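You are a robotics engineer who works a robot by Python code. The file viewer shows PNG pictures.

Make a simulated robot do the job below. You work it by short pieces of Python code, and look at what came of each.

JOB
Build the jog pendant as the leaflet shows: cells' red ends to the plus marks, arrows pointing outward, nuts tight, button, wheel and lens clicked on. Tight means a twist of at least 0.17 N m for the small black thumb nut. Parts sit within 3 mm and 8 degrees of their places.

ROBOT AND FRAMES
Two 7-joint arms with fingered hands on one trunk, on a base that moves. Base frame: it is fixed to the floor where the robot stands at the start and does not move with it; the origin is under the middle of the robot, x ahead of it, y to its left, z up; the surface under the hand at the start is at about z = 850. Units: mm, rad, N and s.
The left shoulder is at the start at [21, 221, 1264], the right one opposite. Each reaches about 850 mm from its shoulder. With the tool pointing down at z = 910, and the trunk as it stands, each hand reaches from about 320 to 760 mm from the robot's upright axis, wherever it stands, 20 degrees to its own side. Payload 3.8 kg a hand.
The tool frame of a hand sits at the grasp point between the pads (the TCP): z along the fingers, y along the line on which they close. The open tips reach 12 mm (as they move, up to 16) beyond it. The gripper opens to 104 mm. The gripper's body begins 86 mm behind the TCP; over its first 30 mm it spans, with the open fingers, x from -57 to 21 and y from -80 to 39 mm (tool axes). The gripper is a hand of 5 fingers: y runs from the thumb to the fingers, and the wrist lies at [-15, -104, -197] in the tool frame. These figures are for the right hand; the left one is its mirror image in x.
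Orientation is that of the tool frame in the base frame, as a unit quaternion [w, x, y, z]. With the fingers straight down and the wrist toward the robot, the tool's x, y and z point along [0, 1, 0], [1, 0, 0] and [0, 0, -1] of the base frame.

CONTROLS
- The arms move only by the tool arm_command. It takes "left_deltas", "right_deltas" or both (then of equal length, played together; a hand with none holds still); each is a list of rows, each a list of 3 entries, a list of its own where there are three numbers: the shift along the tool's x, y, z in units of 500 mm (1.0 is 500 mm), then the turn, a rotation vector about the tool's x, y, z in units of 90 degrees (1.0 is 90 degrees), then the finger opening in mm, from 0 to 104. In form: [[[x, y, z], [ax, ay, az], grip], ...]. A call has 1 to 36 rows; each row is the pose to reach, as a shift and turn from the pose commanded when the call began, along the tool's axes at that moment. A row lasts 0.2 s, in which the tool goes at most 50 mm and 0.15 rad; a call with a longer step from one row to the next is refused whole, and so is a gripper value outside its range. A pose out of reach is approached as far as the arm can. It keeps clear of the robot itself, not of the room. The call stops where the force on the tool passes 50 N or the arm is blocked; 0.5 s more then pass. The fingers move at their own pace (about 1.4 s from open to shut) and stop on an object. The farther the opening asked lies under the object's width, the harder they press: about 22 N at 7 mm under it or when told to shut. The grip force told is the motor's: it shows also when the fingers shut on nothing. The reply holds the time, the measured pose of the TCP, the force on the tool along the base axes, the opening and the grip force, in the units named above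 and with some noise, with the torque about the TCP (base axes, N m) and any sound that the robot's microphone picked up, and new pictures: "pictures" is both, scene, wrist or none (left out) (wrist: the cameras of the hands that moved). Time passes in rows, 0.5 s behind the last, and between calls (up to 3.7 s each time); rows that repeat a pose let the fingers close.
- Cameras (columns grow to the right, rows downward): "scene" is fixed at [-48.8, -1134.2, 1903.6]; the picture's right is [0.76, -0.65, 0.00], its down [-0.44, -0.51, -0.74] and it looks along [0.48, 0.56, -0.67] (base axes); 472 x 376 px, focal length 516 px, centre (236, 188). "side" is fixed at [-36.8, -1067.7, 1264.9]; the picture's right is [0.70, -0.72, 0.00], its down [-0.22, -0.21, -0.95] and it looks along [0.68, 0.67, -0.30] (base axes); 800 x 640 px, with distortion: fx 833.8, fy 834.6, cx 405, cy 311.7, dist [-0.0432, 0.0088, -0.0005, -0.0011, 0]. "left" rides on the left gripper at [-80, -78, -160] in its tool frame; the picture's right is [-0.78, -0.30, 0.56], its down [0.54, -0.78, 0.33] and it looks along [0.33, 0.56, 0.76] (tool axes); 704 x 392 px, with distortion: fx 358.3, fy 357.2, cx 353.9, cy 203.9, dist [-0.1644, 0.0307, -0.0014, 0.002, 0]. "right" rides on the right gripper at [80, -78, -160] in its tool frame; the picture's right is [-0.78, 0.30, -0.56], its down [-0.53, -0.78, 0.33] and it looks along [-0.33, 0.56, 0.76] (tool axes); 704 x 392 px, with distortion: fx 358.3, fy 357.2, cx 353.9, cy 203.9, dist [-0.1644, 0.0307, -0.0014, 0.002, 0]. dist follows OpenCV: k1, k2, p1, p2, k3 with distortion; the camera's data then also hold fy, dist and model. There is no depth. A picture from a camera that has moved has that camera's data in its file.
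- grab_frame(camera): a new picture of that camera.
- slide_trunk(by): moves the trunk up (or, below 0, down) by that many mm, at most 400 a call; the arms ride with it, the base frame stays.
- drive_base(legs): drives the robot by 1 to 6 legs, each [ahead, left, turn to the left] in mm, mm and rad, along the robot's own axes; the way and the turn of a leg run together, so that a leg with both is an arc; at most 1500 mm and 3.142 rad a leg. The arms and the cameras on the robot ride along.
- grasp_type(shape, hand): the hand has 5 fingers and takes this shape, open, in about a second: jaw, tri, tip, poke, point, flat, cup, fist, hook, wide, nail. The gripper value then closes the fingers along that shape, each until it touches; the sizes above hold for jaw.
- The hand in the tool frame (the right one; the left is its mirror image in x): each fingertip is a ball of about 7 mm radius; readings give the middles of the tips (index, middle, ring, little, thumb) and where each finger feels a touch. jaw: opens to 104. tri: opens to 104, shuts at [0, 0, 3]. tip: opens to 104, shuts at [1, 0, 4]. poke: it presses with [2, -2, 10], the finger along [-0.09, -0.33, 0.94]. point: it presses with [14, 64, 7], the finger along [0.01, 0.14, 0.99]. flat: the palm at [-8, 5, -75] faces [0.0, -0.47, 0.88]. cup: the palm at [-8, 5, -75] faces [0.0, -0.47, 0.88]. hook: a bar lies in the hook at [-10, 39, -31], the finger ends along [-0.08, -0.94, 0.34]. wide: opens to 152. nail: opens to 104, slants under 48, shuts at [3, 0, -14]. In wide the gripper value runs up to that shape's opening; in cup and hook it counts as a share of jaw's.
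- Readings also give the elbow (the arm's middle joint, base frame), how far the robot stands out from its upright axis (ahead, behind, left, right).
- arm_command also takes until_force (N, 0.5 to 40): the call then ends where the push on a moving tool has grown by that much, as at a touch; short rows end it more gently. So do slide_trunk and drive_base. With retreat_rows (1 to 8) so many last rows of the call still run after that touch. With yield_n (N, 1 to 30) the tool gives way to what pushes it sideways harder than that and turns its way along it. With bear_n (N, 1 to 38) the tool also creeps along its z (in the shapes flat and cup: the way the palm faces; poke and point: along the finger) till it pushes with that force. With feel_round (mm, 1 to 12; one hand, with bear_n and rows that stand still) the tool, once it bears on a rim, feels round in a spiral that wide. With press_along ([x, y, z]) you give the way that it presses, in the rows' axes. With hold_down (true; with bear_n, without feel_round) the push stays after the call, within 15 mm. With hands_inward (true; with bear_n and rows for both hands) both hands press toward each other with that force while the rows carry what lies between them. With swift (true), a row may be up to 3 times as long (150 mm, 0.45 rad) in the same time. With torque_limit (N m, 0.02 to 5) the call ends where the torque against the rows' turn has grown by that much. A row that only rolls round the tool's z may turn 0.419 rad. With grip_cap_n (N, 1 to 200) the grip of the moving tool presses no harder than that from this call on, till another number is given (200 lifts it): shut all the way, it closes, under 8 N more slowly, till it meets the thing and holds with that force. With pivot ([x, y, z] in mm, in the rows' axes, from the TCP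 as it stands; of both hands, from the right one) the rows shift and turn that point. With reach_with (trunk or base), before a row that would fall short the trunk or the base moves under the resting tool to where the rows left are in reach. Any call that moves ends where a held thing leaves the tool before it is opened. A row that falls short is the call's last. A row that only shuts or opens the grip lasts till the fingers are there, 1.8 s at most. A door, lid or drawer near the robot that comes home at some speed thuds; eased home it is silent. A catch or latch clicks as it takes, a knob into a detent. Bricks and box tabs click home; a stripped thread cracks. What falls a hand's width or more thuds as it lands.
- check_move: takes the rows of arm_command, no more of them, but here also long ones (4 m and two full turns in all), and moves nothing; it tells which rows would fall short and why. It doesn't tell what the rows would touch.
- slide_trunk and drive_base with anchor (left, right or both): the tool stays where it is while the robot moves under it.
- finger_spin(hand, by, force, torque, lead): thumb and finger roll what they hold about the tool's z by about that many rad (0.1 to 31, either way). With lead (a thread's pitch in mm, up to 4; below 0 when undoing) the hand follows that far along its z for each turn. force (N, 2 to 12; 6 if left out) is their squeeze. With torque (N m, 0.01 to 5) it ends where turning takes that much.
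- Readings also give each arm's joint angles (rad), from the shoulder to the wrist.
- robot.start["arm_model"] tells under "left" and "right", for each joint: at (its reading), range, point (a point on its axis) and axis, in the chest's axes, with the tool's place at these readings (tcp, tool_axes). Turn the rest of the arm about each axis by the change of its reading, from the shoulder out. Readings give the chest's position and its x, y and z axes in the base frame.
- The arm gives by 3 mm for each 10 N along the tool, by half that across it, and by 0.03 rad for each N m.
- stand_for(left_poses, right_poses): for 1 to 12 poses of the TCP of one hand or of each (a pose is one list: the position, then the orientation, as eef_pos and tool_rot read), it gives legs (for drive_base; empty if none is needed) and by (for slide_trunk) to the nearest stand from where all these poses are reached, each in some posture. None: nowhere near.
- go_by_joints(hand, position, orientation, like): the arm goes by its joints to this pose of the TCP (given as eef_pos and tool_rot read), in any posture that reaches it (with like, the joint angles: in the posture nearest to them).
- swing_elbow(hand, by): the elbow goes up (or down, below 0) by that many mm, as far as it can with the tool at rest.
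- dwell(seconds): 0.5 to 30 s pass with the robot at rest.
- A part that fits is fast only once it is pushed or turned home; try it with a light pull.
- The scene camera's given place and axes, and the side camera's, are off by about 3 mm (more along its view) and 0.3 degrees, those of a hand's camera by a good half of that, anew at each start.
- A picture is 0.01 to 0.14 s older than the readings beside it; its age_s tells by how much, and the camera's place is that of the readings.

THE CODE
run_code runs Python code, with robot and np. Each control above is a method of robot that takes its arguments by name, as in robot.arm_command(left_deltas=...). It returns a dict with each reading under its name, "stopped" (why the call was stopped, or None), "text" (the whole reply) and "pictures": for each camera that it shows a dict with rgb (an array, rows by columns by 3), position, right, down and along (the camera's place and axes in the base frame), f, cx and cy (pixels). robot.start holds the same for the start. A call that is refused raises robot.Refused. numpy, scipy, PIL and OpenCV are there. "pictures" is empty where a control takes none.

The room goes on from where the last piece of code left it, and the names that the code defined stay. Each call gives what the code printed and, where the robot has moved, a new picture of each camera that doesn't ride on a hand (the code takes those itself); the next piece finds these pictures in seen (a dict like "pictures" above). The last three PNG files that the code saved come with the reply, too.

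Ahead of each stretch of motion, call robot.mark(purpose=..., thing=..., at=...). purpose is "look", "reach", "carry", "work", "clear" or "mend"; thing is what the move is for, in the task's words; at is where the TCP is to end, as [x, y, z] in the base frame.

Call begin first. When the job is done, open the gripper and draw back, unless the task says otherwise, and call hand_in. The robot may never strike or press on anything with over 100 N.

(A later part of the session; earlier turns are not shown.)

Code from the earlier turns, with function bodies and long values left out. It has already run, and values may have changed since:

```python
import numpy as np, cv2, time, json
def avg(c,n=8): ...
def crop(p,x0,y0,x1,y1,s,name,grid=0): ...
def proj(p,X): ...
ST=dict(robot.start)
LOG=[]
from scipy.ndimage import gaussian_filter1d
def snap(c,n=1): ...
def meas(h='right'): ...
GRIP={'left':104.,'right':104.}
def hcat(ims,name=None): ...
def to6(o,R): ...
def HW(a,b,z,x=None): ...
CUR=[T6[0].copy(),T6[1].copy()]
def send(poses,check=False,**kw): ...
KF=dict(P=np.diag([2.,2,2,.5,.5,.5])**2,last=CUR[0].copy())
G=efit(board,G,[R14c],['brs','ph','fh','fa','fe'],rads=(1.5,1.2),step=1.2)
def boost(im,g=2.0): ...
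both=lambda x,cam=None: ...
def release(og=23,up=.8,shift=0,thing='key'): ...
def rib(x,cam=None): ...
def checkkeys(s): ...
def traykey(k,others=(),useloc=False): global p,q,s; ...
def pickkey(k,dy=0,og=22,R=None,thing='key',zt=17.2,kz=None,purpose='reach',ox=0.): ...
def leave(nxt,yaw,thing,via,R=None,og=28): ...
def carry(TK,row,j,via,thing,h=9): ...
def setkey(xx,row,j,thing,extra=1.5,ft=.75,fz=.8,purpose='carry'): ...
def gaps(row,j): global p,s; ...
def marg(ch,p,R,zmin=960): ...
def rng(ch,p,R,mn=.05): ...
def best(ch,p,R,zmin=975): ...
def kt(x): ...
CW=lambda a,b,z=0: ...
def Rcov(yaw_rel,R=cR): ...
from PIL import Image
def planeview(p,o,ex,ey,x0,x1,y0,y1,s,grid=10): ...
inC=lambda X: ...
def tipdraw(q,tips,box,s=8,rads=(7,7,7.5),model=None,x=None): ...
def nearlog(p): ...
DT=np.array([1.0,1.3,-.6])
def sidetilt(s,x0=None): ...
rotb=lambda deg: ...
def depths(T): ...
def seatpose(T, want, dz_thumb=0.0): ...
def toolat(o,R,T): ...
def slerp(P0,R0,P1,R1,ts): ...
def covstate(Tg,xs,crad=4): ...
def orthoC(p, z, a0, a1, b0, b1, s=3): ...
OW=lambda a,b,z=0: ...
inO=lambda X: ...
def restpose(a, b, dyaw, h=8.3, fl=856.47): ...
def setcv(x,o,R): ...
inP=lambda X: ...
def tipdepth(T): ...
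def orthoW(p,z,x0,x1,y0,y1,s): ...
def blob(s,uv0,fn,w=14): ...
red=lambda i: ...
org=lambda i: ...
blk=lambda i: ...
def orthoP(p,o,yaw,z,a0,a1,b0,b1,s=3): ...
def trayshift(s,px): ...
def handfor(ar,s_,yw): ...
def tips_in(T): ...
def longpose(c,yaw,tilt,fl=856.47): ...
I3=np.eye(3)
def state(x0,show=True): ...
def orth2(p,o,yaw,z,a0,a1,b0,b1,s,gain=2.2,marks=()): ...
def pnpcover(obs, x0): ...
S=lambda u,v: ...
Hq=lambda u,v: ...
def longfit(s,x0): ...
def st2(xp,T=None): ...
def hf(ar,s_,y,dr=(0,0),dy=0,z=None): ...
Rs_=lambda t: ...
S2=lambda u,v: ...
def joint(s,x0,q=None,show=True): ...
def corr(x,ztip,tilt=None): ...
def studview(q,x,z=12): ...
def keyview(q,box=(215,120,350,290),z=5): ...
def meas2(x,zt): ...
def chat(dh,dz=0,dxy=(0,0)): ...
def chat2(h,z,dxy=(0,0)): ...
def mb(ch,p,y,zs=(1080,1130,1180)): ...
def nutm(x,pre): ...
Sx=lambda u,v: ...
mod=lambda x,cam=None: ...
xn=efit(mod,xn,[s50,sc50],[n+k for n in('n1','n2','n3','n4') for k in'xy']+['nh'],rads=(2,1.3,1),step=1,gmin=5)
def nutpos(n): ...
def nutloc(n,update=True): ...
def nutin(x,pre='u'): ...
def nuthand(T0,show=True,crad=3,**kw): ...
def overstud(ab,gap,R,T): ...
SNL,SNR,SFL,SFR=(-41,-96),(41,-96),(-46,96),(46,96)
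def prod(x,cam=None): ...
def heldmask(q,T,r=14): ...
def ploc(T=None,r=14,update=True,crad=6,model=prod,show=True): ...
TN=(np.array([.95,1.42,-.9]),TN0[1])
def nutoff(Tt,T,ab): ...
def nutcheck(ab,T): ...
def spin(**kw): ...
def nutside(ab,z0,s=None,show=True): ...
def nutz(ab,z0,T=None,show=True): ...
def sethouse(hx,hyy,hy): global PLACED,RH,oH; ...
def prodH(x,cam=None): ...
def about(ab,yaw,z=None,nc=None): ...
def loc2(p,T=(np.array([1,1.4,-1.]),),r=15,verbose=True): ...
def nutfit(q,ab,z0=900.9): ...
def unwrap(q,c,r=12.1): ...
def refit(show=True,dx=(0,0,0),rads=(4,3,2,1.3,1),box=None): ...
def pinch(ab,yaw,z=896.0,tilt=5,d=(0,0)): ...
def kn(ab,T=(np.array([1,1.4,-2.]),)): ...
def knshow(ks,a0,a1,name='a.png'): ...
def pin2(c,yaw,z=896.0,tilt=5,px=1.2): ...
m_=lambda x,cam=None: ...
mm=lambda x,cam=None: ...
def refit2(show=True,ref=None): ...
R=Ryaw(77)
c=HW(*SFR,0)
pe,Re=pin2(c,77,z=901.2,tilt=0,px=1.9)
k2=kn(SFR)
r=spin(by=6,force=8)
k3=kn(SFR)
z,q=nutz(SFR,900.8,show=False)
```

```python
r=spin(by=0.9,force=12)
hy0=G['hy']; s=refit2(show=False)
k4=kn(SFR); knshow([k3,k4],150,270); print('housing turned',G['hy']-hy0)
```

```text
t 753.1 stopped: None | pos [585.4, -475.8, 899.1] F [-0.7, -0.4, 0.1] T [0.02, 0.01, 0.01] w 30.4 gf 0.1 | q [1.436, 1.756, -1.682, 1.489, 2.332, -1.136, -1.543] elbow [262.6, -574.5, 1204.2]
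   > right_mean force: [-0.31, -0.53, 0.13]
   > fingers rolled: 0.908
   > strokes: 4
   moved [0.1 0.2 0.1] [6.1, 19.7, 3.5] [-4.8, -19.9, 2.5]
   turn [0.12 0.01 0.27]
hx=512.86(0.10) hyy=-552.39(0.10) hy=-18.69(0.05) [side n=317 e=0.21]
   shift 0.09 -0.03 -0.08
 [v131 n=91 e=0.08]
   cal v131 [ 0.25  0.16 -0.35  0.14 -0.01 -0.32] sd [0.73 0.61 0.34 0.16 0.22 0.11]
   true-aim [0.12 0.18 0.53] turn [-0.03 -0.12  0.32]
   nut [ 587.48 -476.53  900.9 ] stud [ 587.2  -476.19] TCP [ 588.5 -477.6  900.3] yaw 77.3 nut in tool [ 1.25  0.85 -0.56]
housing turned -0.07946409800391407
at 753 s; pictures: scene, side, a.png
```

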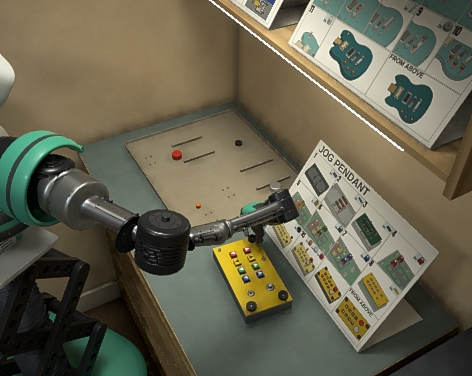

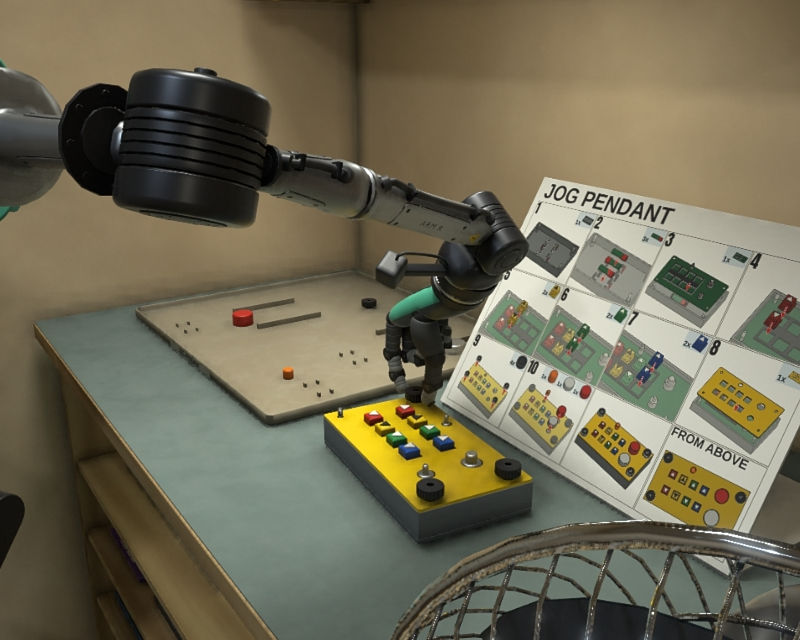

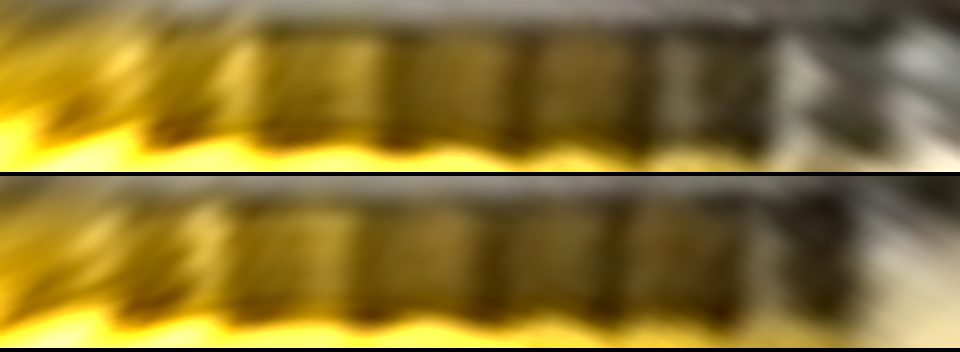

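```python
CUR[0]=k4['q']['T'][0].copy(); KF['last']=CUR[0].copy(); c=(HW(*SFR,0)+k4['c'])/2
def P_(y,g,px=2.1): return (*pin2(c,y,z=896.8,tilt=0,px=px),g)
r=send([P_(79,26),P_(80,26)],grip_cap_n=16)
k5=kn(SFR)
ps=[P_(80,10)]*2+[P_(y,10) for y in(78,76,74,72,70,68)]
if abs((k5['q']['T'][1].T@(k5['c']-k5['q']['T'][0]))[0]-2.1)<.8:
    r=send(ps,torque_limit=.21)
    p_,R_=meas(); 
    r2=send([(CUR[0],CUR[1],27)],grip_cap_n=12)
    if r['stopped']: CUR[1]=meas()[1]
    hy0=G['hy']; s=refit2(show=False)
    k6=kn(SFR); knshow([k5,k6],150,270); print('housing turned',G['hy']-hy0)
```

```text
t 753.9 stopped: None | pos [585.2, -477.0, 899.3] F [-0.3, -0.2, 0.2] T [-0.02, 0.01, -0.01] w 25.0 gf 0.1 | q [1.436, 1.733, -1.681, 1.457, 2.339, -1.178, -1.593] elbow [269.5, -570.0, 1198.4]
   > right joints allow a turn about the tool's z of: [1.047, -1.92]
   aim [ 589.18 -478.    899.5 ] cam-aim [-3.17  0.06  1.03] eef-aim [-3.98  1.   -0.2 ] turn [ 0.11 -0.06  0.44] 2 rows; tips [1.2, 20.8, 4.0] [-0.2, -21.4, 2.4]
 [v132 n=95 e=0.10]
   cal v132 [-1.07  1.34 -0.41  0.39  0.3  -0.2 ] sd [0.69 0.58 0.34 0.15 0.21 0.1 ]
   true-aim [-0.   -0.12  0.14] turn [ 0.35 -0.29  0.26]
   nut [ 587.09 -476.54  900.9 ] stud [ 587.2  -476.19] TCP [ 589.2 -478.1  899.6] yaw 80.3 nut in tool [ 2.32  1.22 -1.26]
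t 756.4 stopped: None | pos [585.6, -476.6, 899.1] F [0.0, -0.2, 0.1] T [-0.12, 0.06, 0.04] w 11.6 gf 6.5 | q [1.417, 1.805, -1.677, 1.552, 2.327, -1.025, -1.417] elbow [246.9, -579.8, 1206.5]
   > right_touch: [[0.9, 11.6, 4.2], -, -, -, [-1.4, -12.4, 2.5]]
   > right joints allow a turn about the tool's z of: [0.698, -2.094]
   aim [ 588.8  -478.35  899.5 ] cam-aim [-2.14  1.83  1.25] eef-aim [-3.2   1.75 -0.4 ] turn [ 0.36 -0.1   0.62] 8 rows; tips [1.3, 13.4, 4.1] [-1.9, -14.3, 2.9]
t 757.8 stopped: None | pos [585.3, -476.6, 899.2] F [0.1, -0.4, 1.7] T [-0.03, 0.02, -0.04] w 28.3 gf 0.0 | q [1.415, 1.808, -1.677, 1.553, 2.325, -1.025, -1.417] elbow [250.8, -576.9, 1202.1]
   > right_mean force: [0.13, 0.43, 0.86]
   > right joints allow a turn about the tool's z of: [0.698, -2.094]
   aim [ 588.8  -478.35  899.5 ] cam-aim [-3.32  0.18  0.04] eef-aim [-3.5   1.75 -0.3 ] turn [ 0.2  -0.05  0.56] 1 rows; tips [-0.3, 20.3, 3.6] [-0.5, -21.1, 3.4]
hx=512.85(0.10) hyy=-552.41(0.10) hy=-18.70(0.05) [side n=316 e=0.21]
   shift -0.01 -0.03 -0.02
 [v133 n=88 e=0.13]
   cal v133 [-0.11  1.97 -0.93  0.39 -0.09 -0.37] sd [0.78 0.72 0.35 0.19 0.24 0.13]
   true-aim [-0.37 -0.88  0.21] turn [ 0.12 -0.07  0.53]
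   nut [ 587.22 -476.38  900.9 ] stud [ 587.21 -476.23] TCP [ 588.4 -479.2  899.7] yaw 68.5 nut in tool [ 2.17  2.22 -1.18]
housing turned -0.015411411591639279
at 758 s; pictures: scene, side, a.png
```

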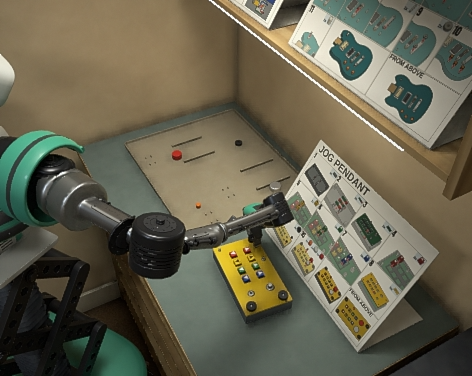

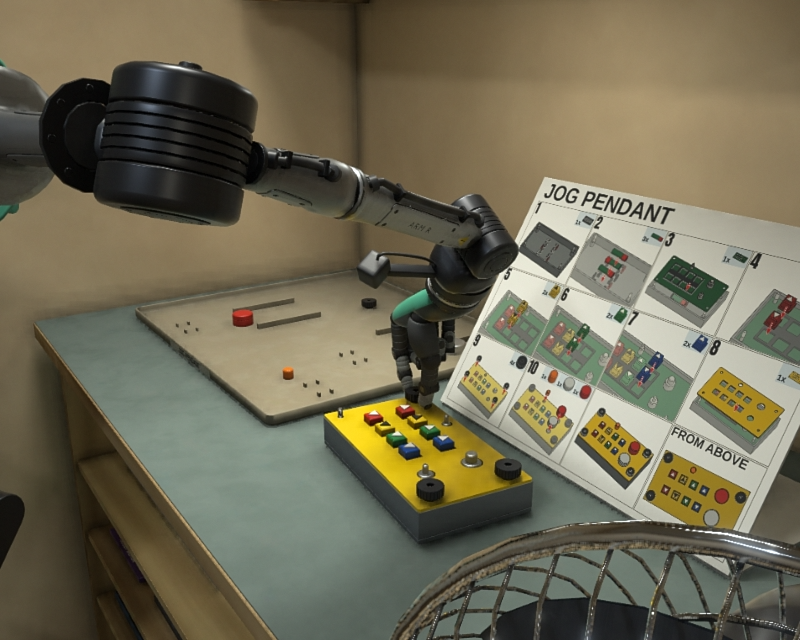

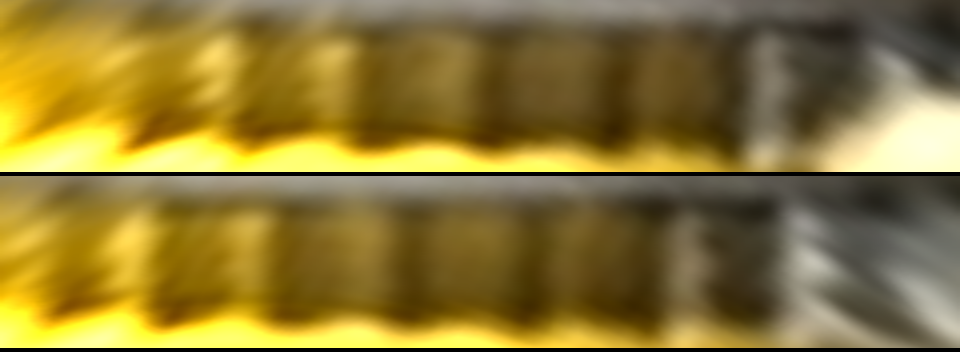

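```python
CUR[0]=k6['q']['T'][0].copy(); KF['last']=CUR[0].copy()
def phase(k,a0=None,w=22):
    # knurl phase (deg, world) from the strip that faces the camera
    a=(k['a0']-17) if a0 is None else a0
    an=k['an']; d=(an-a+180)%360-180; m=np.abs(d)<w+8
    g=k['im'][(k['zz']<-1.5)&(k['zz']>-6)].mean(0).mean(-1); g=np.log(g+5); gs=gaussian_filter1d(g,14,mode='wrap'); e=(g-gs)*np.exp(-(d/w)**4)
    z=np.sum(e*np.exp(-1j*np.radians(d*360/15.7))); ph=-np.degrees(np.angle(z))*15.7/360
    return (a+ph)%15,abs(z)
for k in(k2,k3,k4,k5,k6): print(np.round(phase(k),2),round(k['a0'],1))
def step(ab,ys,c,g=5,px=2.3,z=896.8,tilt=0,close=False,**kw):
    ps=[(*pin2(c,y,z=z,tilt=tilt,px=px),g) for y in ys]
    if close: ps=[(ps[0][0],ps[0][1],GRIP['right'])]+[ps[0]]*2+ps[1:]
    r=send(ps,**kw); k=kn(ab); k['r']=r; print('   == phase %.1f'%phase(k)[0],'Tz',r['right_ft_torque'][2],'F tool',(CUR[1].T@np.array(r['right_force'])).round(1)); return k
K=[k6,step(SFR,[68,66.3,64.6,62.8,61],c,close=True,grip_cap_n=12,torque_limit=.22)]
knshow(K,150,270)
```

```text
[11.07  6.13] -147.5
[13.85  7.09] -147.6
[9.71 7.11] -148.0
[10.94  7.3 ] -144.2
[14.71  7.03] -155.7
t 759.9 stopped: None | pos [585.5, -477.2, 898.4] F [-0.8, 0.3, 0.5] T [0.03, 0.05, 0.03] w 11.9 gf 12.3 | q [1.398, 1.845, -1.67, 1.611, 2.306, -0.934, -1.304] elbow [241.8, -579.2, 1206.9]
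   > right_touch: [[0.7, 11.5, 4.2], -, -, -, [-3.0, -11.2, 3.3]]
   > right joints allow a turn about the tool's z of: [0.698, -2.269]
   aim [ 588.72 -478.61  899.5 ] cam-aim [-2.39  1.98 -1.28] eef-aim [-3.22  1.41 -1.1 ] turn [ 0.46 -0.04  0.58] 7 rows; tips [0.8, 12.5, 3.9] [-2.9, -13.1, 3.1]
 [v134 n=82 e=0.20]
   cal v134 [-0.26  0.72 -0.6   0.43 -0.16 -0.44] sd [0.87 0.86 0.4  0.23 0.26 0.16]
   true-aim [-0.68  0.62  0.21] turn [ 0.1  -0.05  0.63]
   nut [ 587.14 -476.27  900.9 ] stud [ 587.21 -476.23] TCP [ 588.  -478.   899.7] yaw 61.6 nut in tool [ 1.6   1.09 -1.18]
   == phase 9.8 Tz 0.03 F tool [ 0.8 -0.1 -0.5]
at 760 s; pictures: scene, side, a.png
```

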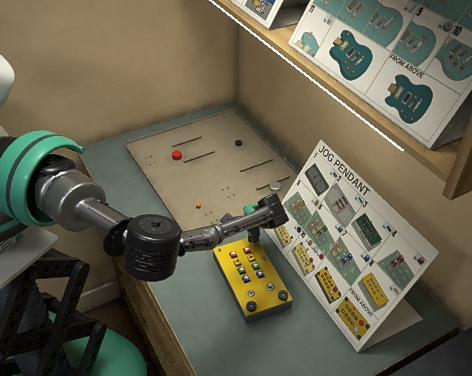

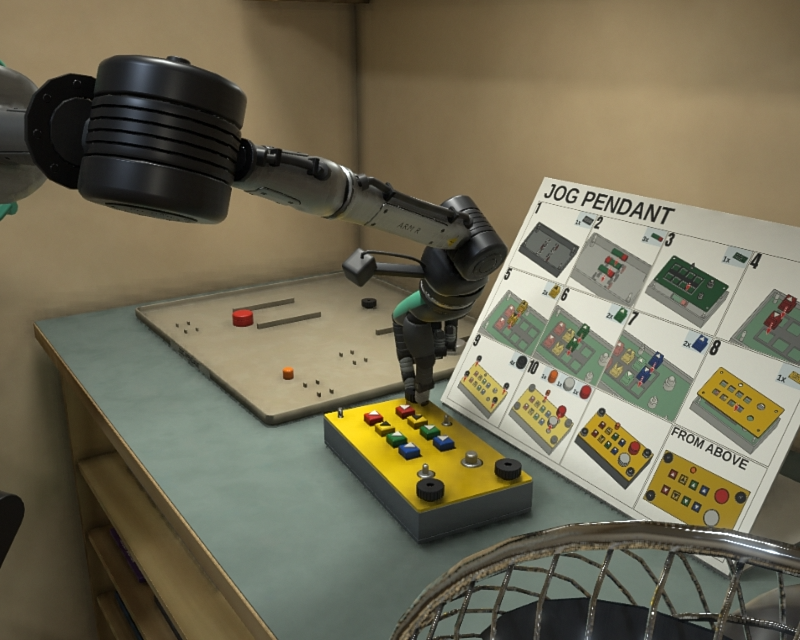

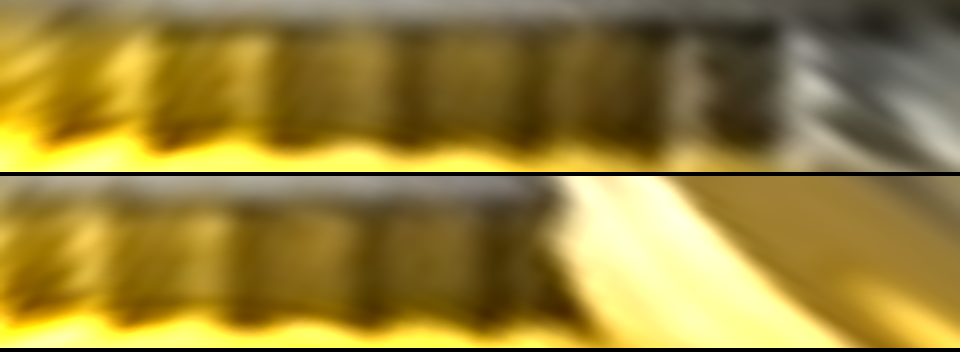

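```python
k=K[-1]; q=k['q']; s=snap('side',8); u=proj(s,HW(*SFR,897)).round().astype(int)
xu=dict(xn,**{'u'+kk:float(v) for kk,v in to6(HW(*SFR,900.9),I3).items()}); m_=lambda x,cam=None:nutin(x)
hcat([tipdraw(q,np.array(ST['right_fingertips'])[[0,4]]+DT+[1,0,-.2],(290,190,420,340),6,model=m_,x=xu),boost(crop(s,u[0]-30,u[1]-40,u[0]+30,u[1]+22,14,'tmp_.jpg'),1.8)],'a.png')
print(ST['right_fingertips'],ST['right_touch'])
for l in LOG[-10:]: print(l['time_s'],l['right_ft_torque'],l['right_force'],l['right_grip_width'],l['right_grip_force'],l['right_fingertips'][0],l['right_fingertips'][4],l['right_fingertips'][1])
```

```text
[[0.8, 12.5, 3.9], [-9.5, -1.3, -59.1], [-24.1, -4.4, -64.7], [-36.9, -5.9, -70.1], [-2.9, -13.1, 3.1]] [[0.7, 11.5, 4.2], None, None, None, [-3.0, -11.2, 3.3]]
673.2 [0.03, -0.01, -0.03] [0.9, 0.1, -0.4] 18.7 4.8 [-0.9, 17.4, 3.5] [-0.5, -17.8, 2.9] [-9.1, -3.2, -56.6]
675.5 [0.03, 0.02, 0.0] [-0.7, 0.1, 0.7] 18.5 4.8 [-0.9, 17.4, 3.5] [-0.5, -17.8, 2.9] [-9.1, -3.2, -56.6]
677.0 [0.01, -0.01, -0.01] [-0.2, 0.3, -0.1] 24.7 0.1 [-0.8, 20.0, 4.7] [-1.0, -21.2, 2.9] [-7.9, -4.1, -48.7]
734.6 [-0.02, -0.01, 0.01] [-0.2, -0.7, -0.1] 25.0 0.1 [9.6, 19.3, 3.9] [-9.1, -19.9, 4.3] [-7.8, -2.6, -50.7]
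741.9 [-0.01, 0.0, -0.03] [0.5, -0.1, -0.1] 30.2 0.2 [0.0, 22.1, 4.0] [0.5, -22.3, 2.0] [-8.5, -2.2, -52.1]
753.1 [0.02, 0.01, 0.01] [-0.7, -0.4, 0.1] 30.4 0.1 [6.1, 19.7, 3.5] [-4.8, -19.9, 2.5] [-8.2, -3.0, -50.9]
753.9 [-0.02, 0.01, -0.01] [-0.3, -0.2, 0.2] 25.0 0.1 [1.2, 20.8, 4.0] [-0.2, -21.4, 2.4] [-9.0, -3.6, -47.4]
756.4 [-0.12, 0.06, 0.04] [0.0, -0.2, 0.1] 11.6 6.5 [1.3, 13.4, 4.1] [-1.9, -14.3, 2.9] [-8.3, -2.7, -58.1]
757.8 [-0.03, 0.02, -0.04] [0.1, -0.4, 1.7] 28.3 0.0 [-0.3, 20.3, 3.6] [-0.5, -21.1, 3.4] [-7.9, -3.6, -47.9]
759.9 [0.03, 0.05, 0.03] [-0.8, 0.3, 0.5] 11.9 12.3 [0.8, 12.5, 3.9] [-2.9, -13.1, 3.1] [-9.5, -1.3, -59.1]
at 760 s; pictures: a.png
```

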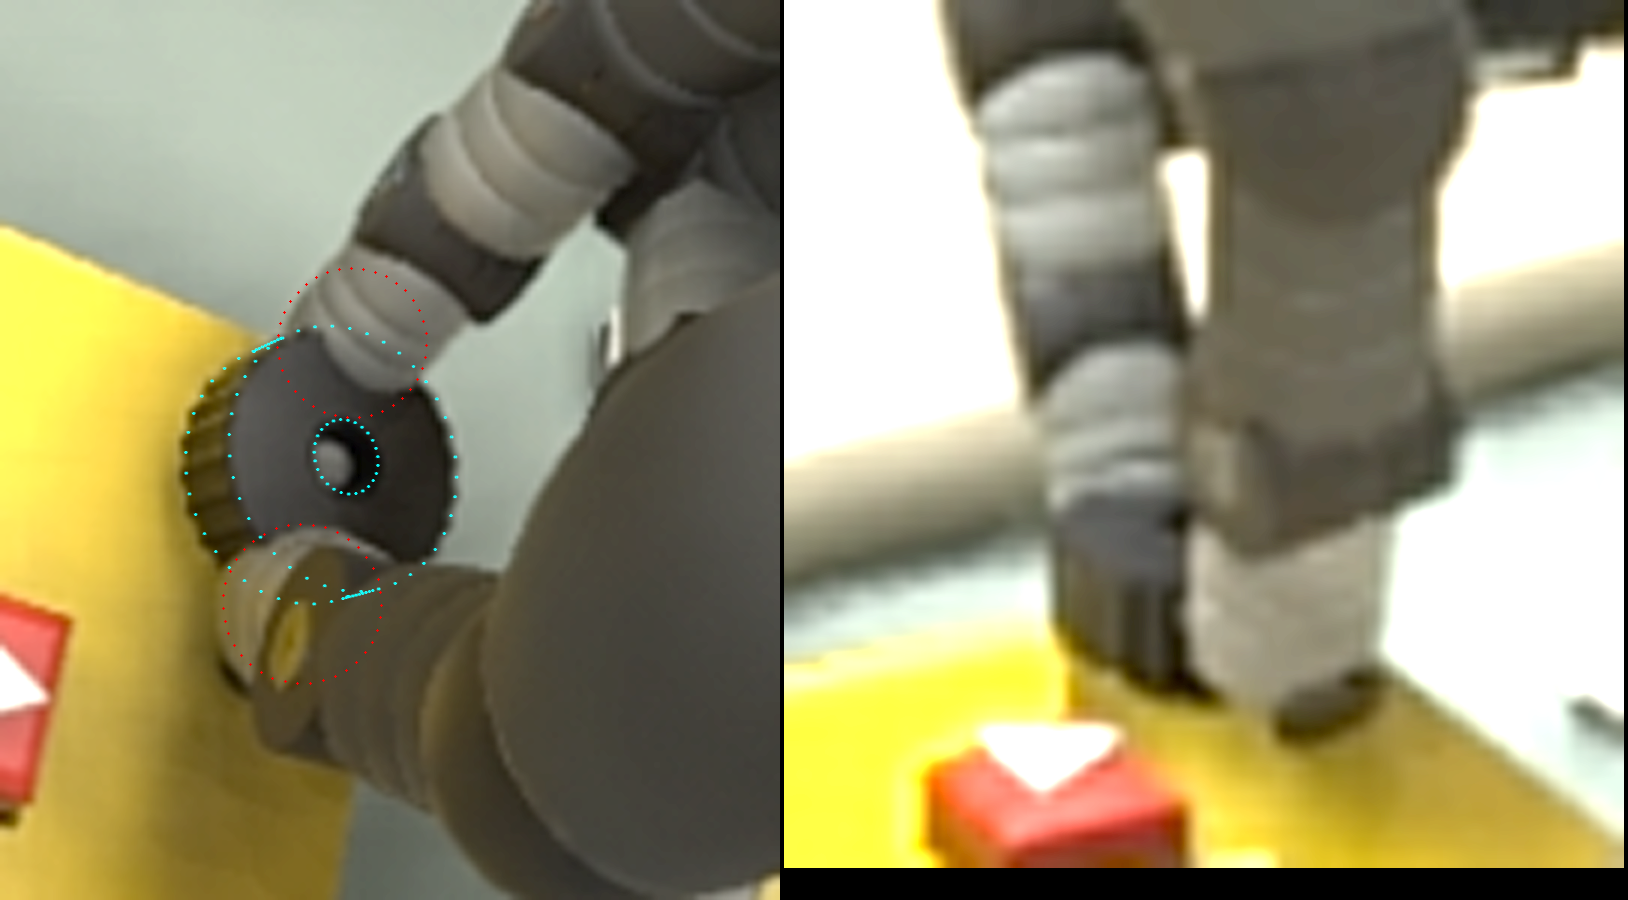

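```python
K.append(step(SFR,np.linspace(61,50,6)[1:],c,torque_limit=.2))
knshow(K[-2:],140,260)
```

```text
t 761.4 stopped: None | pos [587.0, -478.4, 898.1] F [4.5, -2.7, -0.2] T [0.04, -0.02, 0.03] w 9.9 gf 12.0 | q [1.41, 1.904, -1.686, 1.705, 2.21, -0.794, -1.077] elbow [220.8, -581.0, 1213.0]
   > right_touch: [[1.0, 13.2, 4.0], -, -, -, [-2.7, -9.8, 3.0]]
   > right joints allow a turn about the tool's z of: [0.524, -2.443]
   aim [ 588.27 -478.83  899.5 ] cam-aim [-0.67 -0.83  0.75] eef-aim [-1.27  0.43 -1.4 ] turn [-0.04 -0.24  0.43] 5 rows; tips [0.4, 13.5, 3.9] [-2.5, -12.4, 3.6]
 [v135 n=82 e=0.16]
   cal v135 [ 1.62  1.76  0.11  0.16 -0.02 -0.4 ] sd [0.93 0.76 0.36 0.21 0.28 0.15]
   true-aim [ 1.41 -1.61  0.42] turn [-0.11 -0.11  0.4 ]
   nut [ 587.18 -476.18  900.9 ] stud [ 587.21 -476.23] TCP [ 589.7 -480.4  899.9] yaw 50.4 nut in tool [ 4.64  1.69 -0.99]
   == phase 12.5 Tz 0.03 F tool [-5.2  0.8  0.2]
at 761 s; pictures: scene, side, a.png
```

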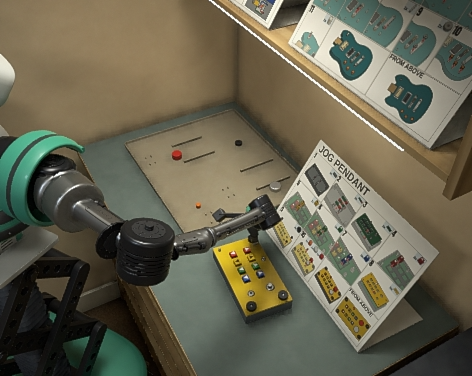

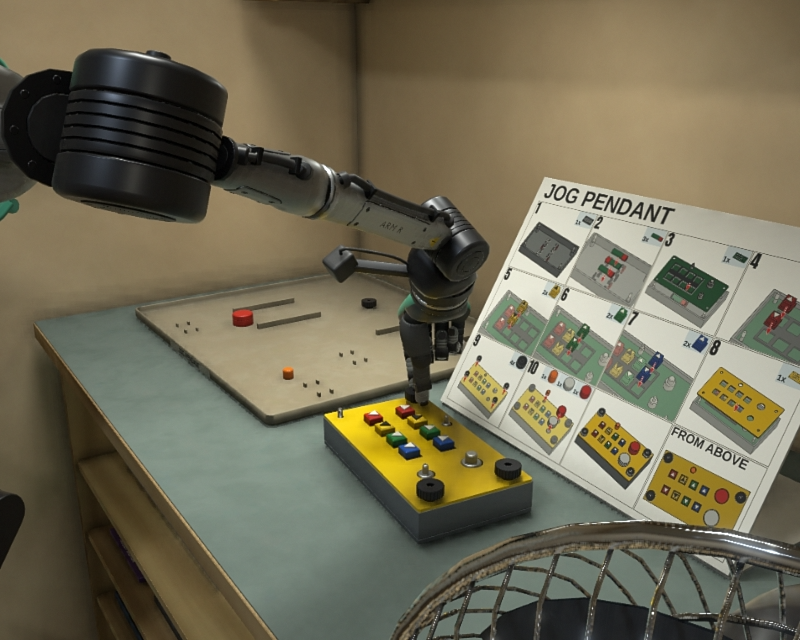

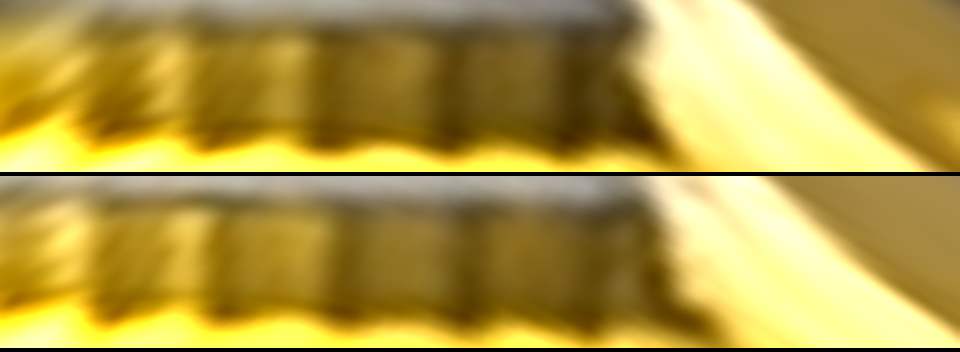

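```python
CUR[0]=K[-1]['q']['T'][0]-CUR[1]@np.array([-5.2,.8,.2])*.4; KF['last']=CUR[0].copy()
ps=[(CUR[0],CUR[1],24)]+[(*pin2(c,y,z=897.0,tilt=0,px=1.8),27) for y in (55,62,69,76,82,85)]
r=send(ps)
k7=kn(SFR); print(phase(k7))
```

```text
t 764.4 stopped: None | pos [586.8, -475.0, 898.4] F [-0.5, 0.3, 1.1] T [-0.02, 0.05, -0.03] w 29.0 gf 0.1 | q [1.457, 1.698, -1.696, 1.417, 2.34, -1.236, -1.665] elbow [280.1, -566.4, 1195.0]
   > right joints allow a turn about the tool's z of: [1.047, -1.745]
   aim [ 589.02 -477.81  899.7 ] cam-aim [-0.59  2.9  -0.07] eef-aim [-2.22  2.81 -1.3 ] turn [ 0.45 -0.31  0.51] 7 rows; tips [0.5, 19.9, 4.2] [0.1, -22.1, 2.8]
 [v136 n=90 e=0.11]
   cal v136 [ 0.63  0.16  1.25  0.3   0.17 -0.43] sd [0.65 0.6  0.31 0.16 0.2  0.11]
   true-aim [ 1.33  1.76 -0.03] turn [ 0.15 -0.29  0.44]
   nut [ 587.09 -476.37  900.9 ] stud [ 587.21 -476.23] TCP [ 590.3 -476.   899.7] yaw 85.4 nut in tool [ 3.22 -0.58 -1.24]
(np.float64(12.633804431492422), np.float64(7.250912845929431))
at 764 s; pictures: scene, side
```

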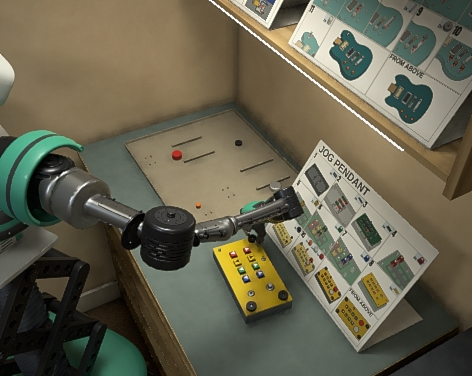

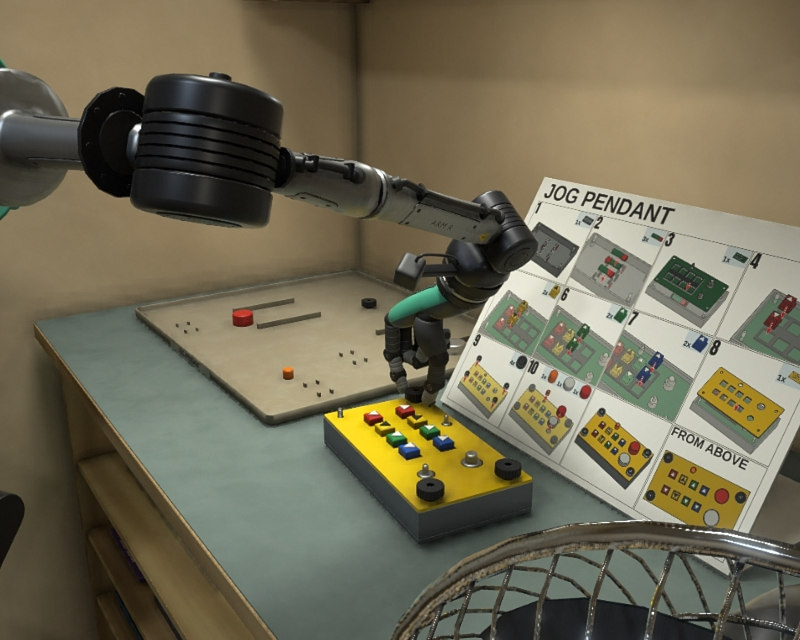

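```python
CUR[0]=k7['q']['T'][0].copy(); KF['last']=CUR[0].copy()
r=send([(*pin2(c,84.6,z=897.0,tilt=0,px=1.8),27)])
r=spin(by=4.2,force=6); GRIP['right']=r['right_grip_width']
s=refit2(show=False); k8=kn(SFR); print(phase(k8)); z,q=nutz(SFR,900.8)
```

```text
t 764.9 stopped: None | pos [585.0, -475.7, 898.6] F [0.3, 0.5, 0.2] T [-0.02, -0.02, 0.02] w 29.0 gf 0.0 | q [1.456, 1.707, -1.696, 1.422, 2.34, -1.23, -1.663] elbow [277.0, -569.2, 1196.3]
   > right joints allow a turn about the tool's z of: [1.047, -1.745]
   aim [ 589.01 -477.82  899.7 ] cam-aim [-2.89  1.22 -0.72] eef-aim [-4.01  2.12 -1.1 ] turn [ 0.36 -0.22  0.47] 1 rows; tips [0.5, 19.9, 4.2] [0.0, -20.6, 2.9]
t 767.2 stopped: thumb and finger are shut, and hold nothing between them | pos [585.3, -475.4, 898.7] F [1.8, 2.4, 2.1] T [0.04, 0.04, 0.01] w 16.6 gf 5.5 | q [1.456, 1.705, -1.696, 1.421, 2.34, -1.23, -1.663] elbow [277.0, -569.2, 1196.3]
   > right_mean force: [0.82, 0.37, 1.43]
   > fingers rolled: 0.0
   > strokes: 0
   > stopped: thumb and finger are shut, and hold nothing between them
   moved [0.3 0.3 0.1] [0.9, 13.0, 4.5] [0.1, -14.7, 1.9]
   turn [ 0.38 -0.19  0.44]
hx=512.81(0.10) hyy=-552.40(0.10) hy=-18.66(0.05) [side n=320 e=0.19]
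   shift -0.04 0.01 0.04
 [v137 n=94 e=0.14]
   cal v137 [-0.32  0.82 -0.17  0.33  0.1  -0.39] sd [0.67 0.59 0.28 0.15 0.2  0.11]
   true-aim [0.09 0.31 0.21] turn [ 0.17 -0.22  0.45]
   nut [ 587.03 -476.43  900.9 ] stud [ 587.11 -476.16] TCP [ 589.1 -477.5  899.9] yaw 85.0 nut in tool [ 2.15  0.9  -0.99]
(np.float64(11.669199372626025), np.float64(8.352956122097552))
 [v138 n=94 e=0.15]
   cal v138 [-0.36  0.77 -0.21  0.32  0.12 -0.4 ] sd [0.67 0.59 0.28 0.15 0.2  0.11]
   true-aim [0.09 0.29 0.26] turn [ 0.16 -0.24  0.44]
uz=901.03(0.28) ux=587.14(0.12) uy=-476.22(0.12) [v138 n=50 e=0.39]
   nut top 901.03; in tool [ 2.06  1.14 -1.07] TCP [ 589.1 -477.5  900. ]
at 767 s; pictures: scene, side, a.png
```

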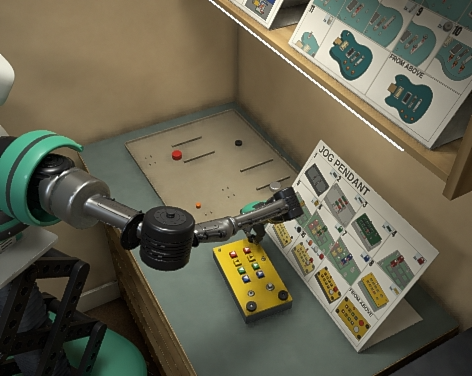

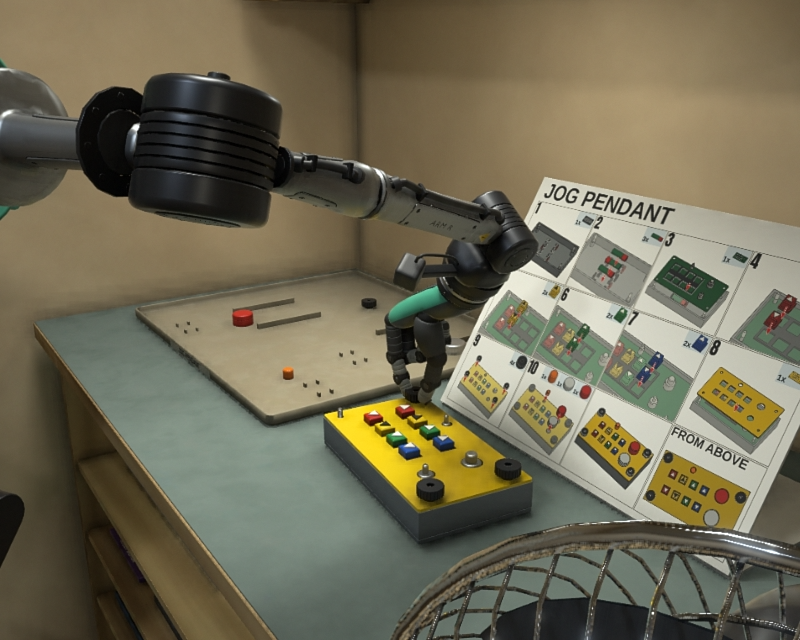

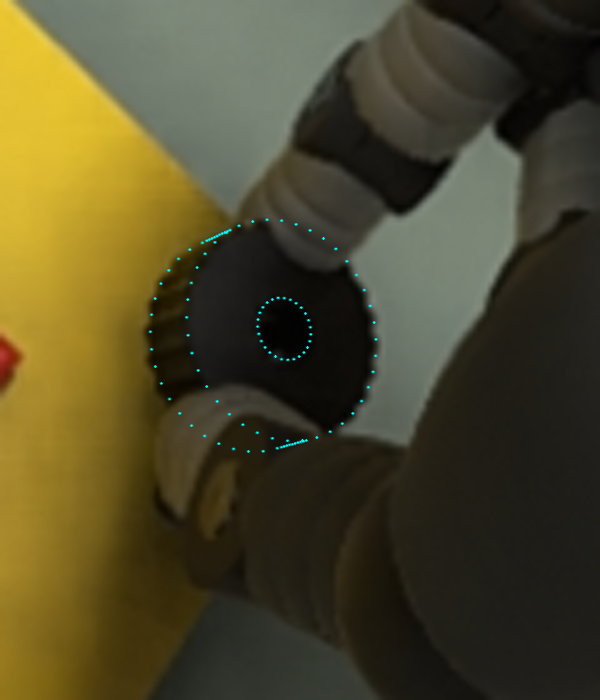

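```python
print(LOG[-1]['text'][-900:])
CUR[0]=k8['q']['T'][0].copy(); KF['last']=CUR[0].copy()
pe,Re=pin2(c,84.6,z=897.6,tilt=0,px=1.8)
r=send([(pe,Re,30),(pe,Re,30),(pe,Re,10),(pe,Re,10),(pe,Re,10)],grip_cap_n=10)
k9=kn(SFR); print(phase(k9))
xu=dict(xn,**{'u'+kk:float(v) for kk,v in to6(HW(*SFR,900.9),I3).items()}); m_=lambda x,cam=None:nutin(x)
Image.fromarray(tipdraw(k9['q'],np.array(ST['right_fingertips'])[[0,4]]+DT+[1,0,-.2],(290,190,420,340),6,model=m_,x=xu)).save('a.png')
```

```text
2, 2.281, -0.033, -0.834, 1.716]
left_elbow: [-206.5, 110.8, 1026.5]
right_eef_pos: [585.3, -475.4, 898.7]
right_tool_rot: [0.001, 0.045, 0.999, 0.004]
right_force: [1.8, 2.4, 2.1]
right_mean force: [0.82, 0.37, 1.43]
right_ft_torque: [0.04, 0.04, 0.01]
right_grip_width: 16.6
right_grip_force: 5.5
right_shape: tip
right_fingertips: [[0.9, 13.0, 4.5], [-8.3, -2.2, -58.0], [-25.3, -5.1, -64.5], [-37.1, -5.6, -70.1], [0.1, -14.7, 1.9]]
right_joint angles: [1.456, 1.705, -1.696, 1.421, 2.34, -1.23, -1.663]
right_elbow: [277.0, -569.2, 1196.3]
trunk travel left (down, up): [-273.0, 183.0]
robot x, y, heading: [80.6, -92.6, 0.349]
stands out: [412.0, 374.0, 349.0, 697.0]
chest position: [73.3, -96.5, 1202.3]
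chest axes: [[0.9353, 0.3424, -0.0893], [-0.3438, 0.939, -0.0001], [0.0838, 0.0309, 0.996]]
fingers rolled: 0.0
strokes: 0
stopped: thumb and finger are shut, and hold nothing between them
t 770.1 stopped: None | pos [586.2, -476.2, 899.2] F [3.4, 2.3, 3.7] T [0.23, -0.23, -0.09] w 10.5 gf 3.4 | q [1.456, 1.707, -1.696, 1.421, 2.342, -1.232, -1.663] elbow [277.0, -569.2, 1196.3]
   > right_mean force: [0.7, 0.58, 1.88]
   > right_touch: [[1.3, 12.4, 4.1], -, -, -, [-0.7, -12.4, 2.6]]
   > right joints allow a turn about the tool's z of: [1.047, -1.745]
   aim [ 589.01 -477.82  900.3 ] cam-aim [-2.45  1.63 -0.95] eef-aim [-2.81  1.62 -1.1 ] turn [ 0.4  -0.23  0.46] 5 rows; tips [0.9, 13.0, 4.5] [-1.1, -13.9, 3.4]
 [v139 n=93 e=0.11]
   cal v139 [-0.08  0.71  0.27  0.33  0.02 -0.52] sd [0.66 0.58 0.29 0.15 0.2  0.11]
   true-aim [ 0.26  0.61 -0.07] turn [ 0.07 -0.22  0.57]
   nut [ 587.11 -475.95  900.9 ] stud [ 587.11 -476.16] TCP [ 589.3 -477.2  900.2] yaw 85.2 nut in tool [ 2.25  1.08 -0.68]
(np.float64(14.614675581457504), np.float64(7.982502082727671))
at 770 s; pictures: scene, side, a.png
```

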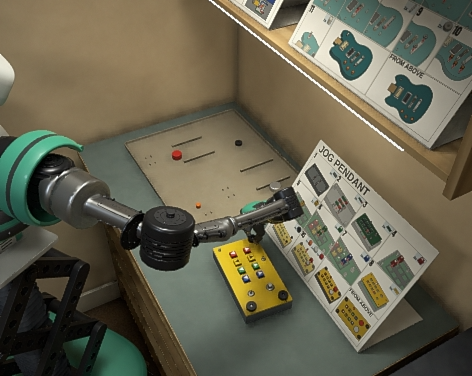

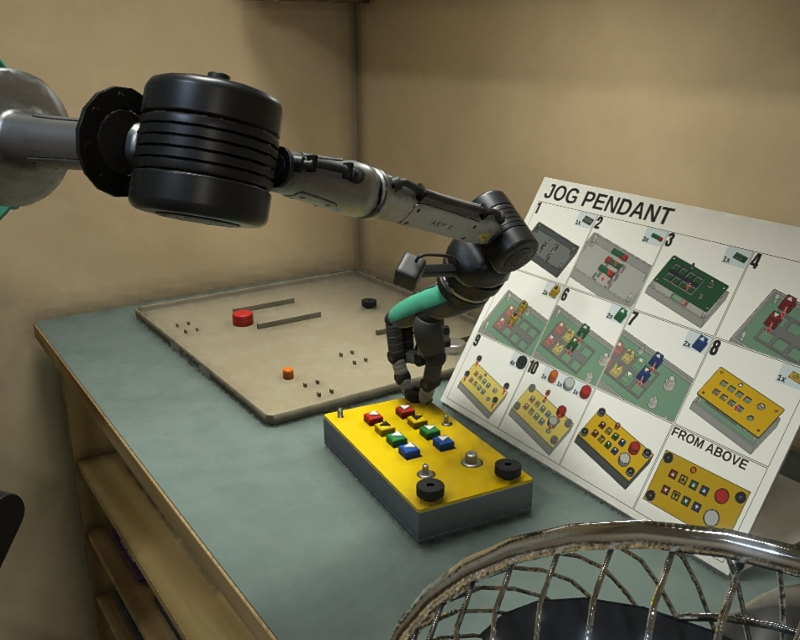

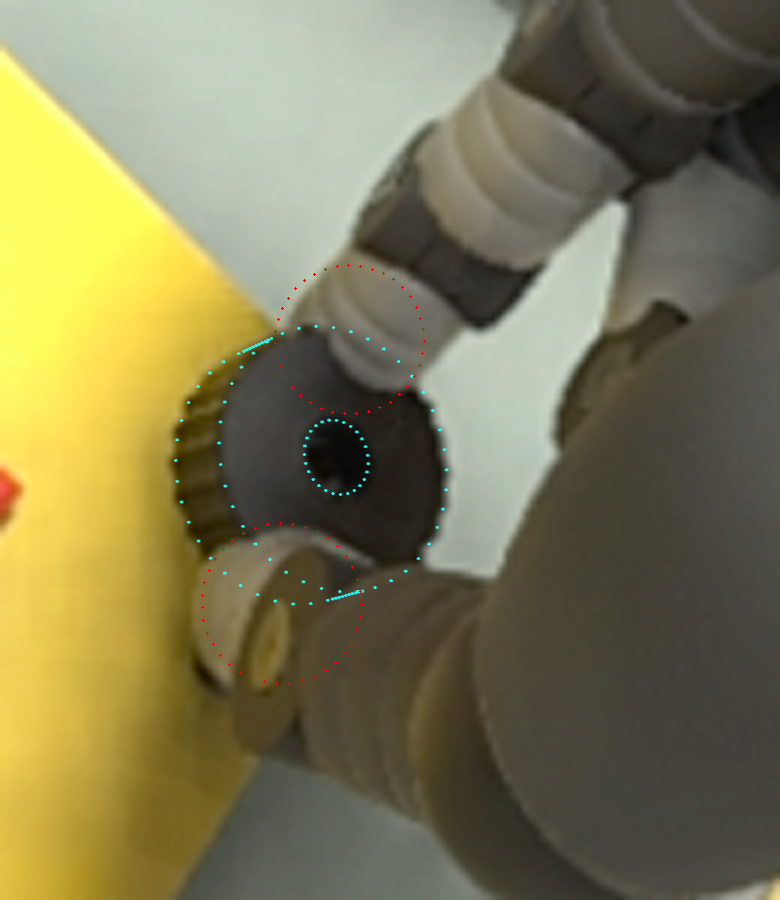

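```python
keys=set()
for l in LOG: keys|=set(l.keys())
print(sorted(keys))
for l in LOG:
    for k in l:
        if 'sound' in k or 'heard' in k: print(l['time_s'],k,l[k])
for l in LOG:
    if 'fingers rolled' in l: print(l['time_s'],l['fingers rolled'],l['strokes'],l['stopped'],l['right_grip_width'],l['right_fingertips'][0],l['right_fingertips'][4],l.get('right_mean force'))
p=avg('right',1); q1=[avg('right',1)['rgb'].astype(float) for i in range(3)]; print([np.abs(a-q1[0])[200:340,290:420].mean() for a in q1])
```

```text
['chest axes', 'chest position', 'fingers rolled', "left joints allow a turn about the tool's z of", 'left_eef_pos', 'left_elbow', 'left_fingertips', 'left_force', 'left_ft_torque', 'left_grip_force', 'left_grip_width', 'left_joint angles', 'left_mean force', 'left_shape', 'left_tool_rot', 'right hand out of reach, approached as far as the arm can', "right joints allow a turn about the tool's z of", 'right_eef_pos', 'right_elbow', 'right_fingertips', 'right_force', 'right_ft_torque', 'right_grip_force', 'right_grip_width', 'right_joint angles', 'right_mean force', 'right_shape', 'right_tool_rot', 'right_touch', 'robot x, y, heading', 'stands out', 'stopped', 'stopped in row 3 (right hand)', 'stopped in row 4 (right hand)', 'stopped in row 5 (right hand)', 'stopped in row 6 (right hand)', 'stopped in row 7 (right hand)', 'stopped in row 8 (right hand)', 'stopped in row 9 (right hand)', 'strokes', 'text', 'time_s', 'trunk travel left (down, up)']
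424.3 12.636 18 None 23.2 [9.2, 20.0, 3.5] [-9.0, -19.7, 3.0] None
486.9 9.338 12 it turns too hard, or the strokes slip, at about 0.18 N m 32.8 [-0.3, 22.7, 3.7] [0.4, -24.3, 3.1] [0.59, -0.38, 1.49]
520.6 0.82 2 it turns too hard, or the strokes slip, at about 0.27 N m 31.3 [0.5, 23.5, 4.0] [0.2, -22.4, 2.8] [-0.35, 0.28, 0.07]
628.3 20.717 27 it turns too hard, or the strokes slip, at about 0.06 N m 39.3 [-1.3, 27.2, 3.6] [-0.2, -27.7, 3.3] None
644.6 3.054 6 it turns too hard, or the strokes slip, at about 0.24 N m 23.7 [0.9, 17.8, 3.7] [1.3, -20.7, 2.9] [1.43, 0.69, 0.05]
657.3 1.309 4 it turns too hard, or the strokes slip, at about 0.23 N m 26.4 [6.6, 21.0, 3.9] [-5.5, -16.7, 2.0] [1.3, 1.25, 0.13]
734.6 20.001 28 None 25.0 [9.6, 19.3, 3.9] [-9.1, -19.9, 4.3] [0.23, 0.83, -0.06]
741.9 1.012 2 it turns too hard, or the strokes slip, at about 0.18 N m 30.2 [0.0, 22.1, 4.0] [0.5, -22.3, 2.0] [-0.81, -0.61, 0.03]
753.1 0.908 4 None 30.4 [6.1, 19.7, 3.5] [-4.8, -19.9, 2.5] [-0.31, -0.53, 0.13]
767.2 0.0 0 thumb and finger are shut, and hold nothing between them 16.6 [0.9, 13.0, 4.5] [0.1, -14.7, 1.9] [0.82, 0.37, 1.43]
[np.float64(0.0), np.float64(4.33989010989011), np.float64(9.348131868131867)]
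at 770 s; pictures: none, as the robot has not moved
```

```python
CUR[0]=k9['q']['T'][0].copy(); KF['last']=CUR[0].copy()
ps=[(*pin2(c,85,z=897.2,tilt=0,px=1.5),4)]*2+[(*pin2(c,y,z=897.2,tilt=0,px=1.4),4) for y in np.linspace(85,63,9)[1:]]
r=send(ps,grip_cap_n=12,torque_limit=.22)
k=kn(SFR); print('phase',phase(k9)[0],phase(k)[0],'F tool',(CUR[1].T@np.array(r['right_force'])).round(1)); K=[k9,k]
```

```text
t 772.7 stopped: None | pos [583.8, -477.0, 899.6] F [3.2, 1.4, 1.5] T [0.01, -0.1, 0.01] w 8.4 gf 12.2 | q [1.415, 1.84, -1.684, 1.6, 2.307, -0.958, -1.333] elbow [240.6, -581.7, 1205.2]
   > right_touch: [[1.0, 12.9, 5.0], -, -, -, [-3.6, -11.4, 2.8]]
   > right joints allow a turn about the tool's z of: [0.698, -2.094]
   aim [ 588.   -478.15  899.9 ] cam-aim [-3.14  1.04 -1.62] eef-aim [-4.2   1.15 -0.3 ] turn [0.39 0.03 0.52] 10 rows; tips [0.5, 12.5, 5.7] [-4.0, -12.7, 3.1]
 [v140 n=85 e=0.12]
   cal v140 [-0.67  1.38 -0.52  0.39 -0.11 -0.35] sd [0.81 0.82 0.38 0.21 0.25 0.15]
   true-aim [-0.83 -0.1  -0.27] turn [ 0.12 -0.05  0.52]
   nut [ 586.82 -476.25  900.9 ] stud [ 587.11 -476.16] TCP [ 587.2 -478.3  899.6] yaw 63.5 nut in tool [ 1.21  1.64 -1.27]
phase 14.614675581457504 13.370176451595967 F tool [-2.2  2.7 -1.5]
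at 773 s; pictures: scene, side
```

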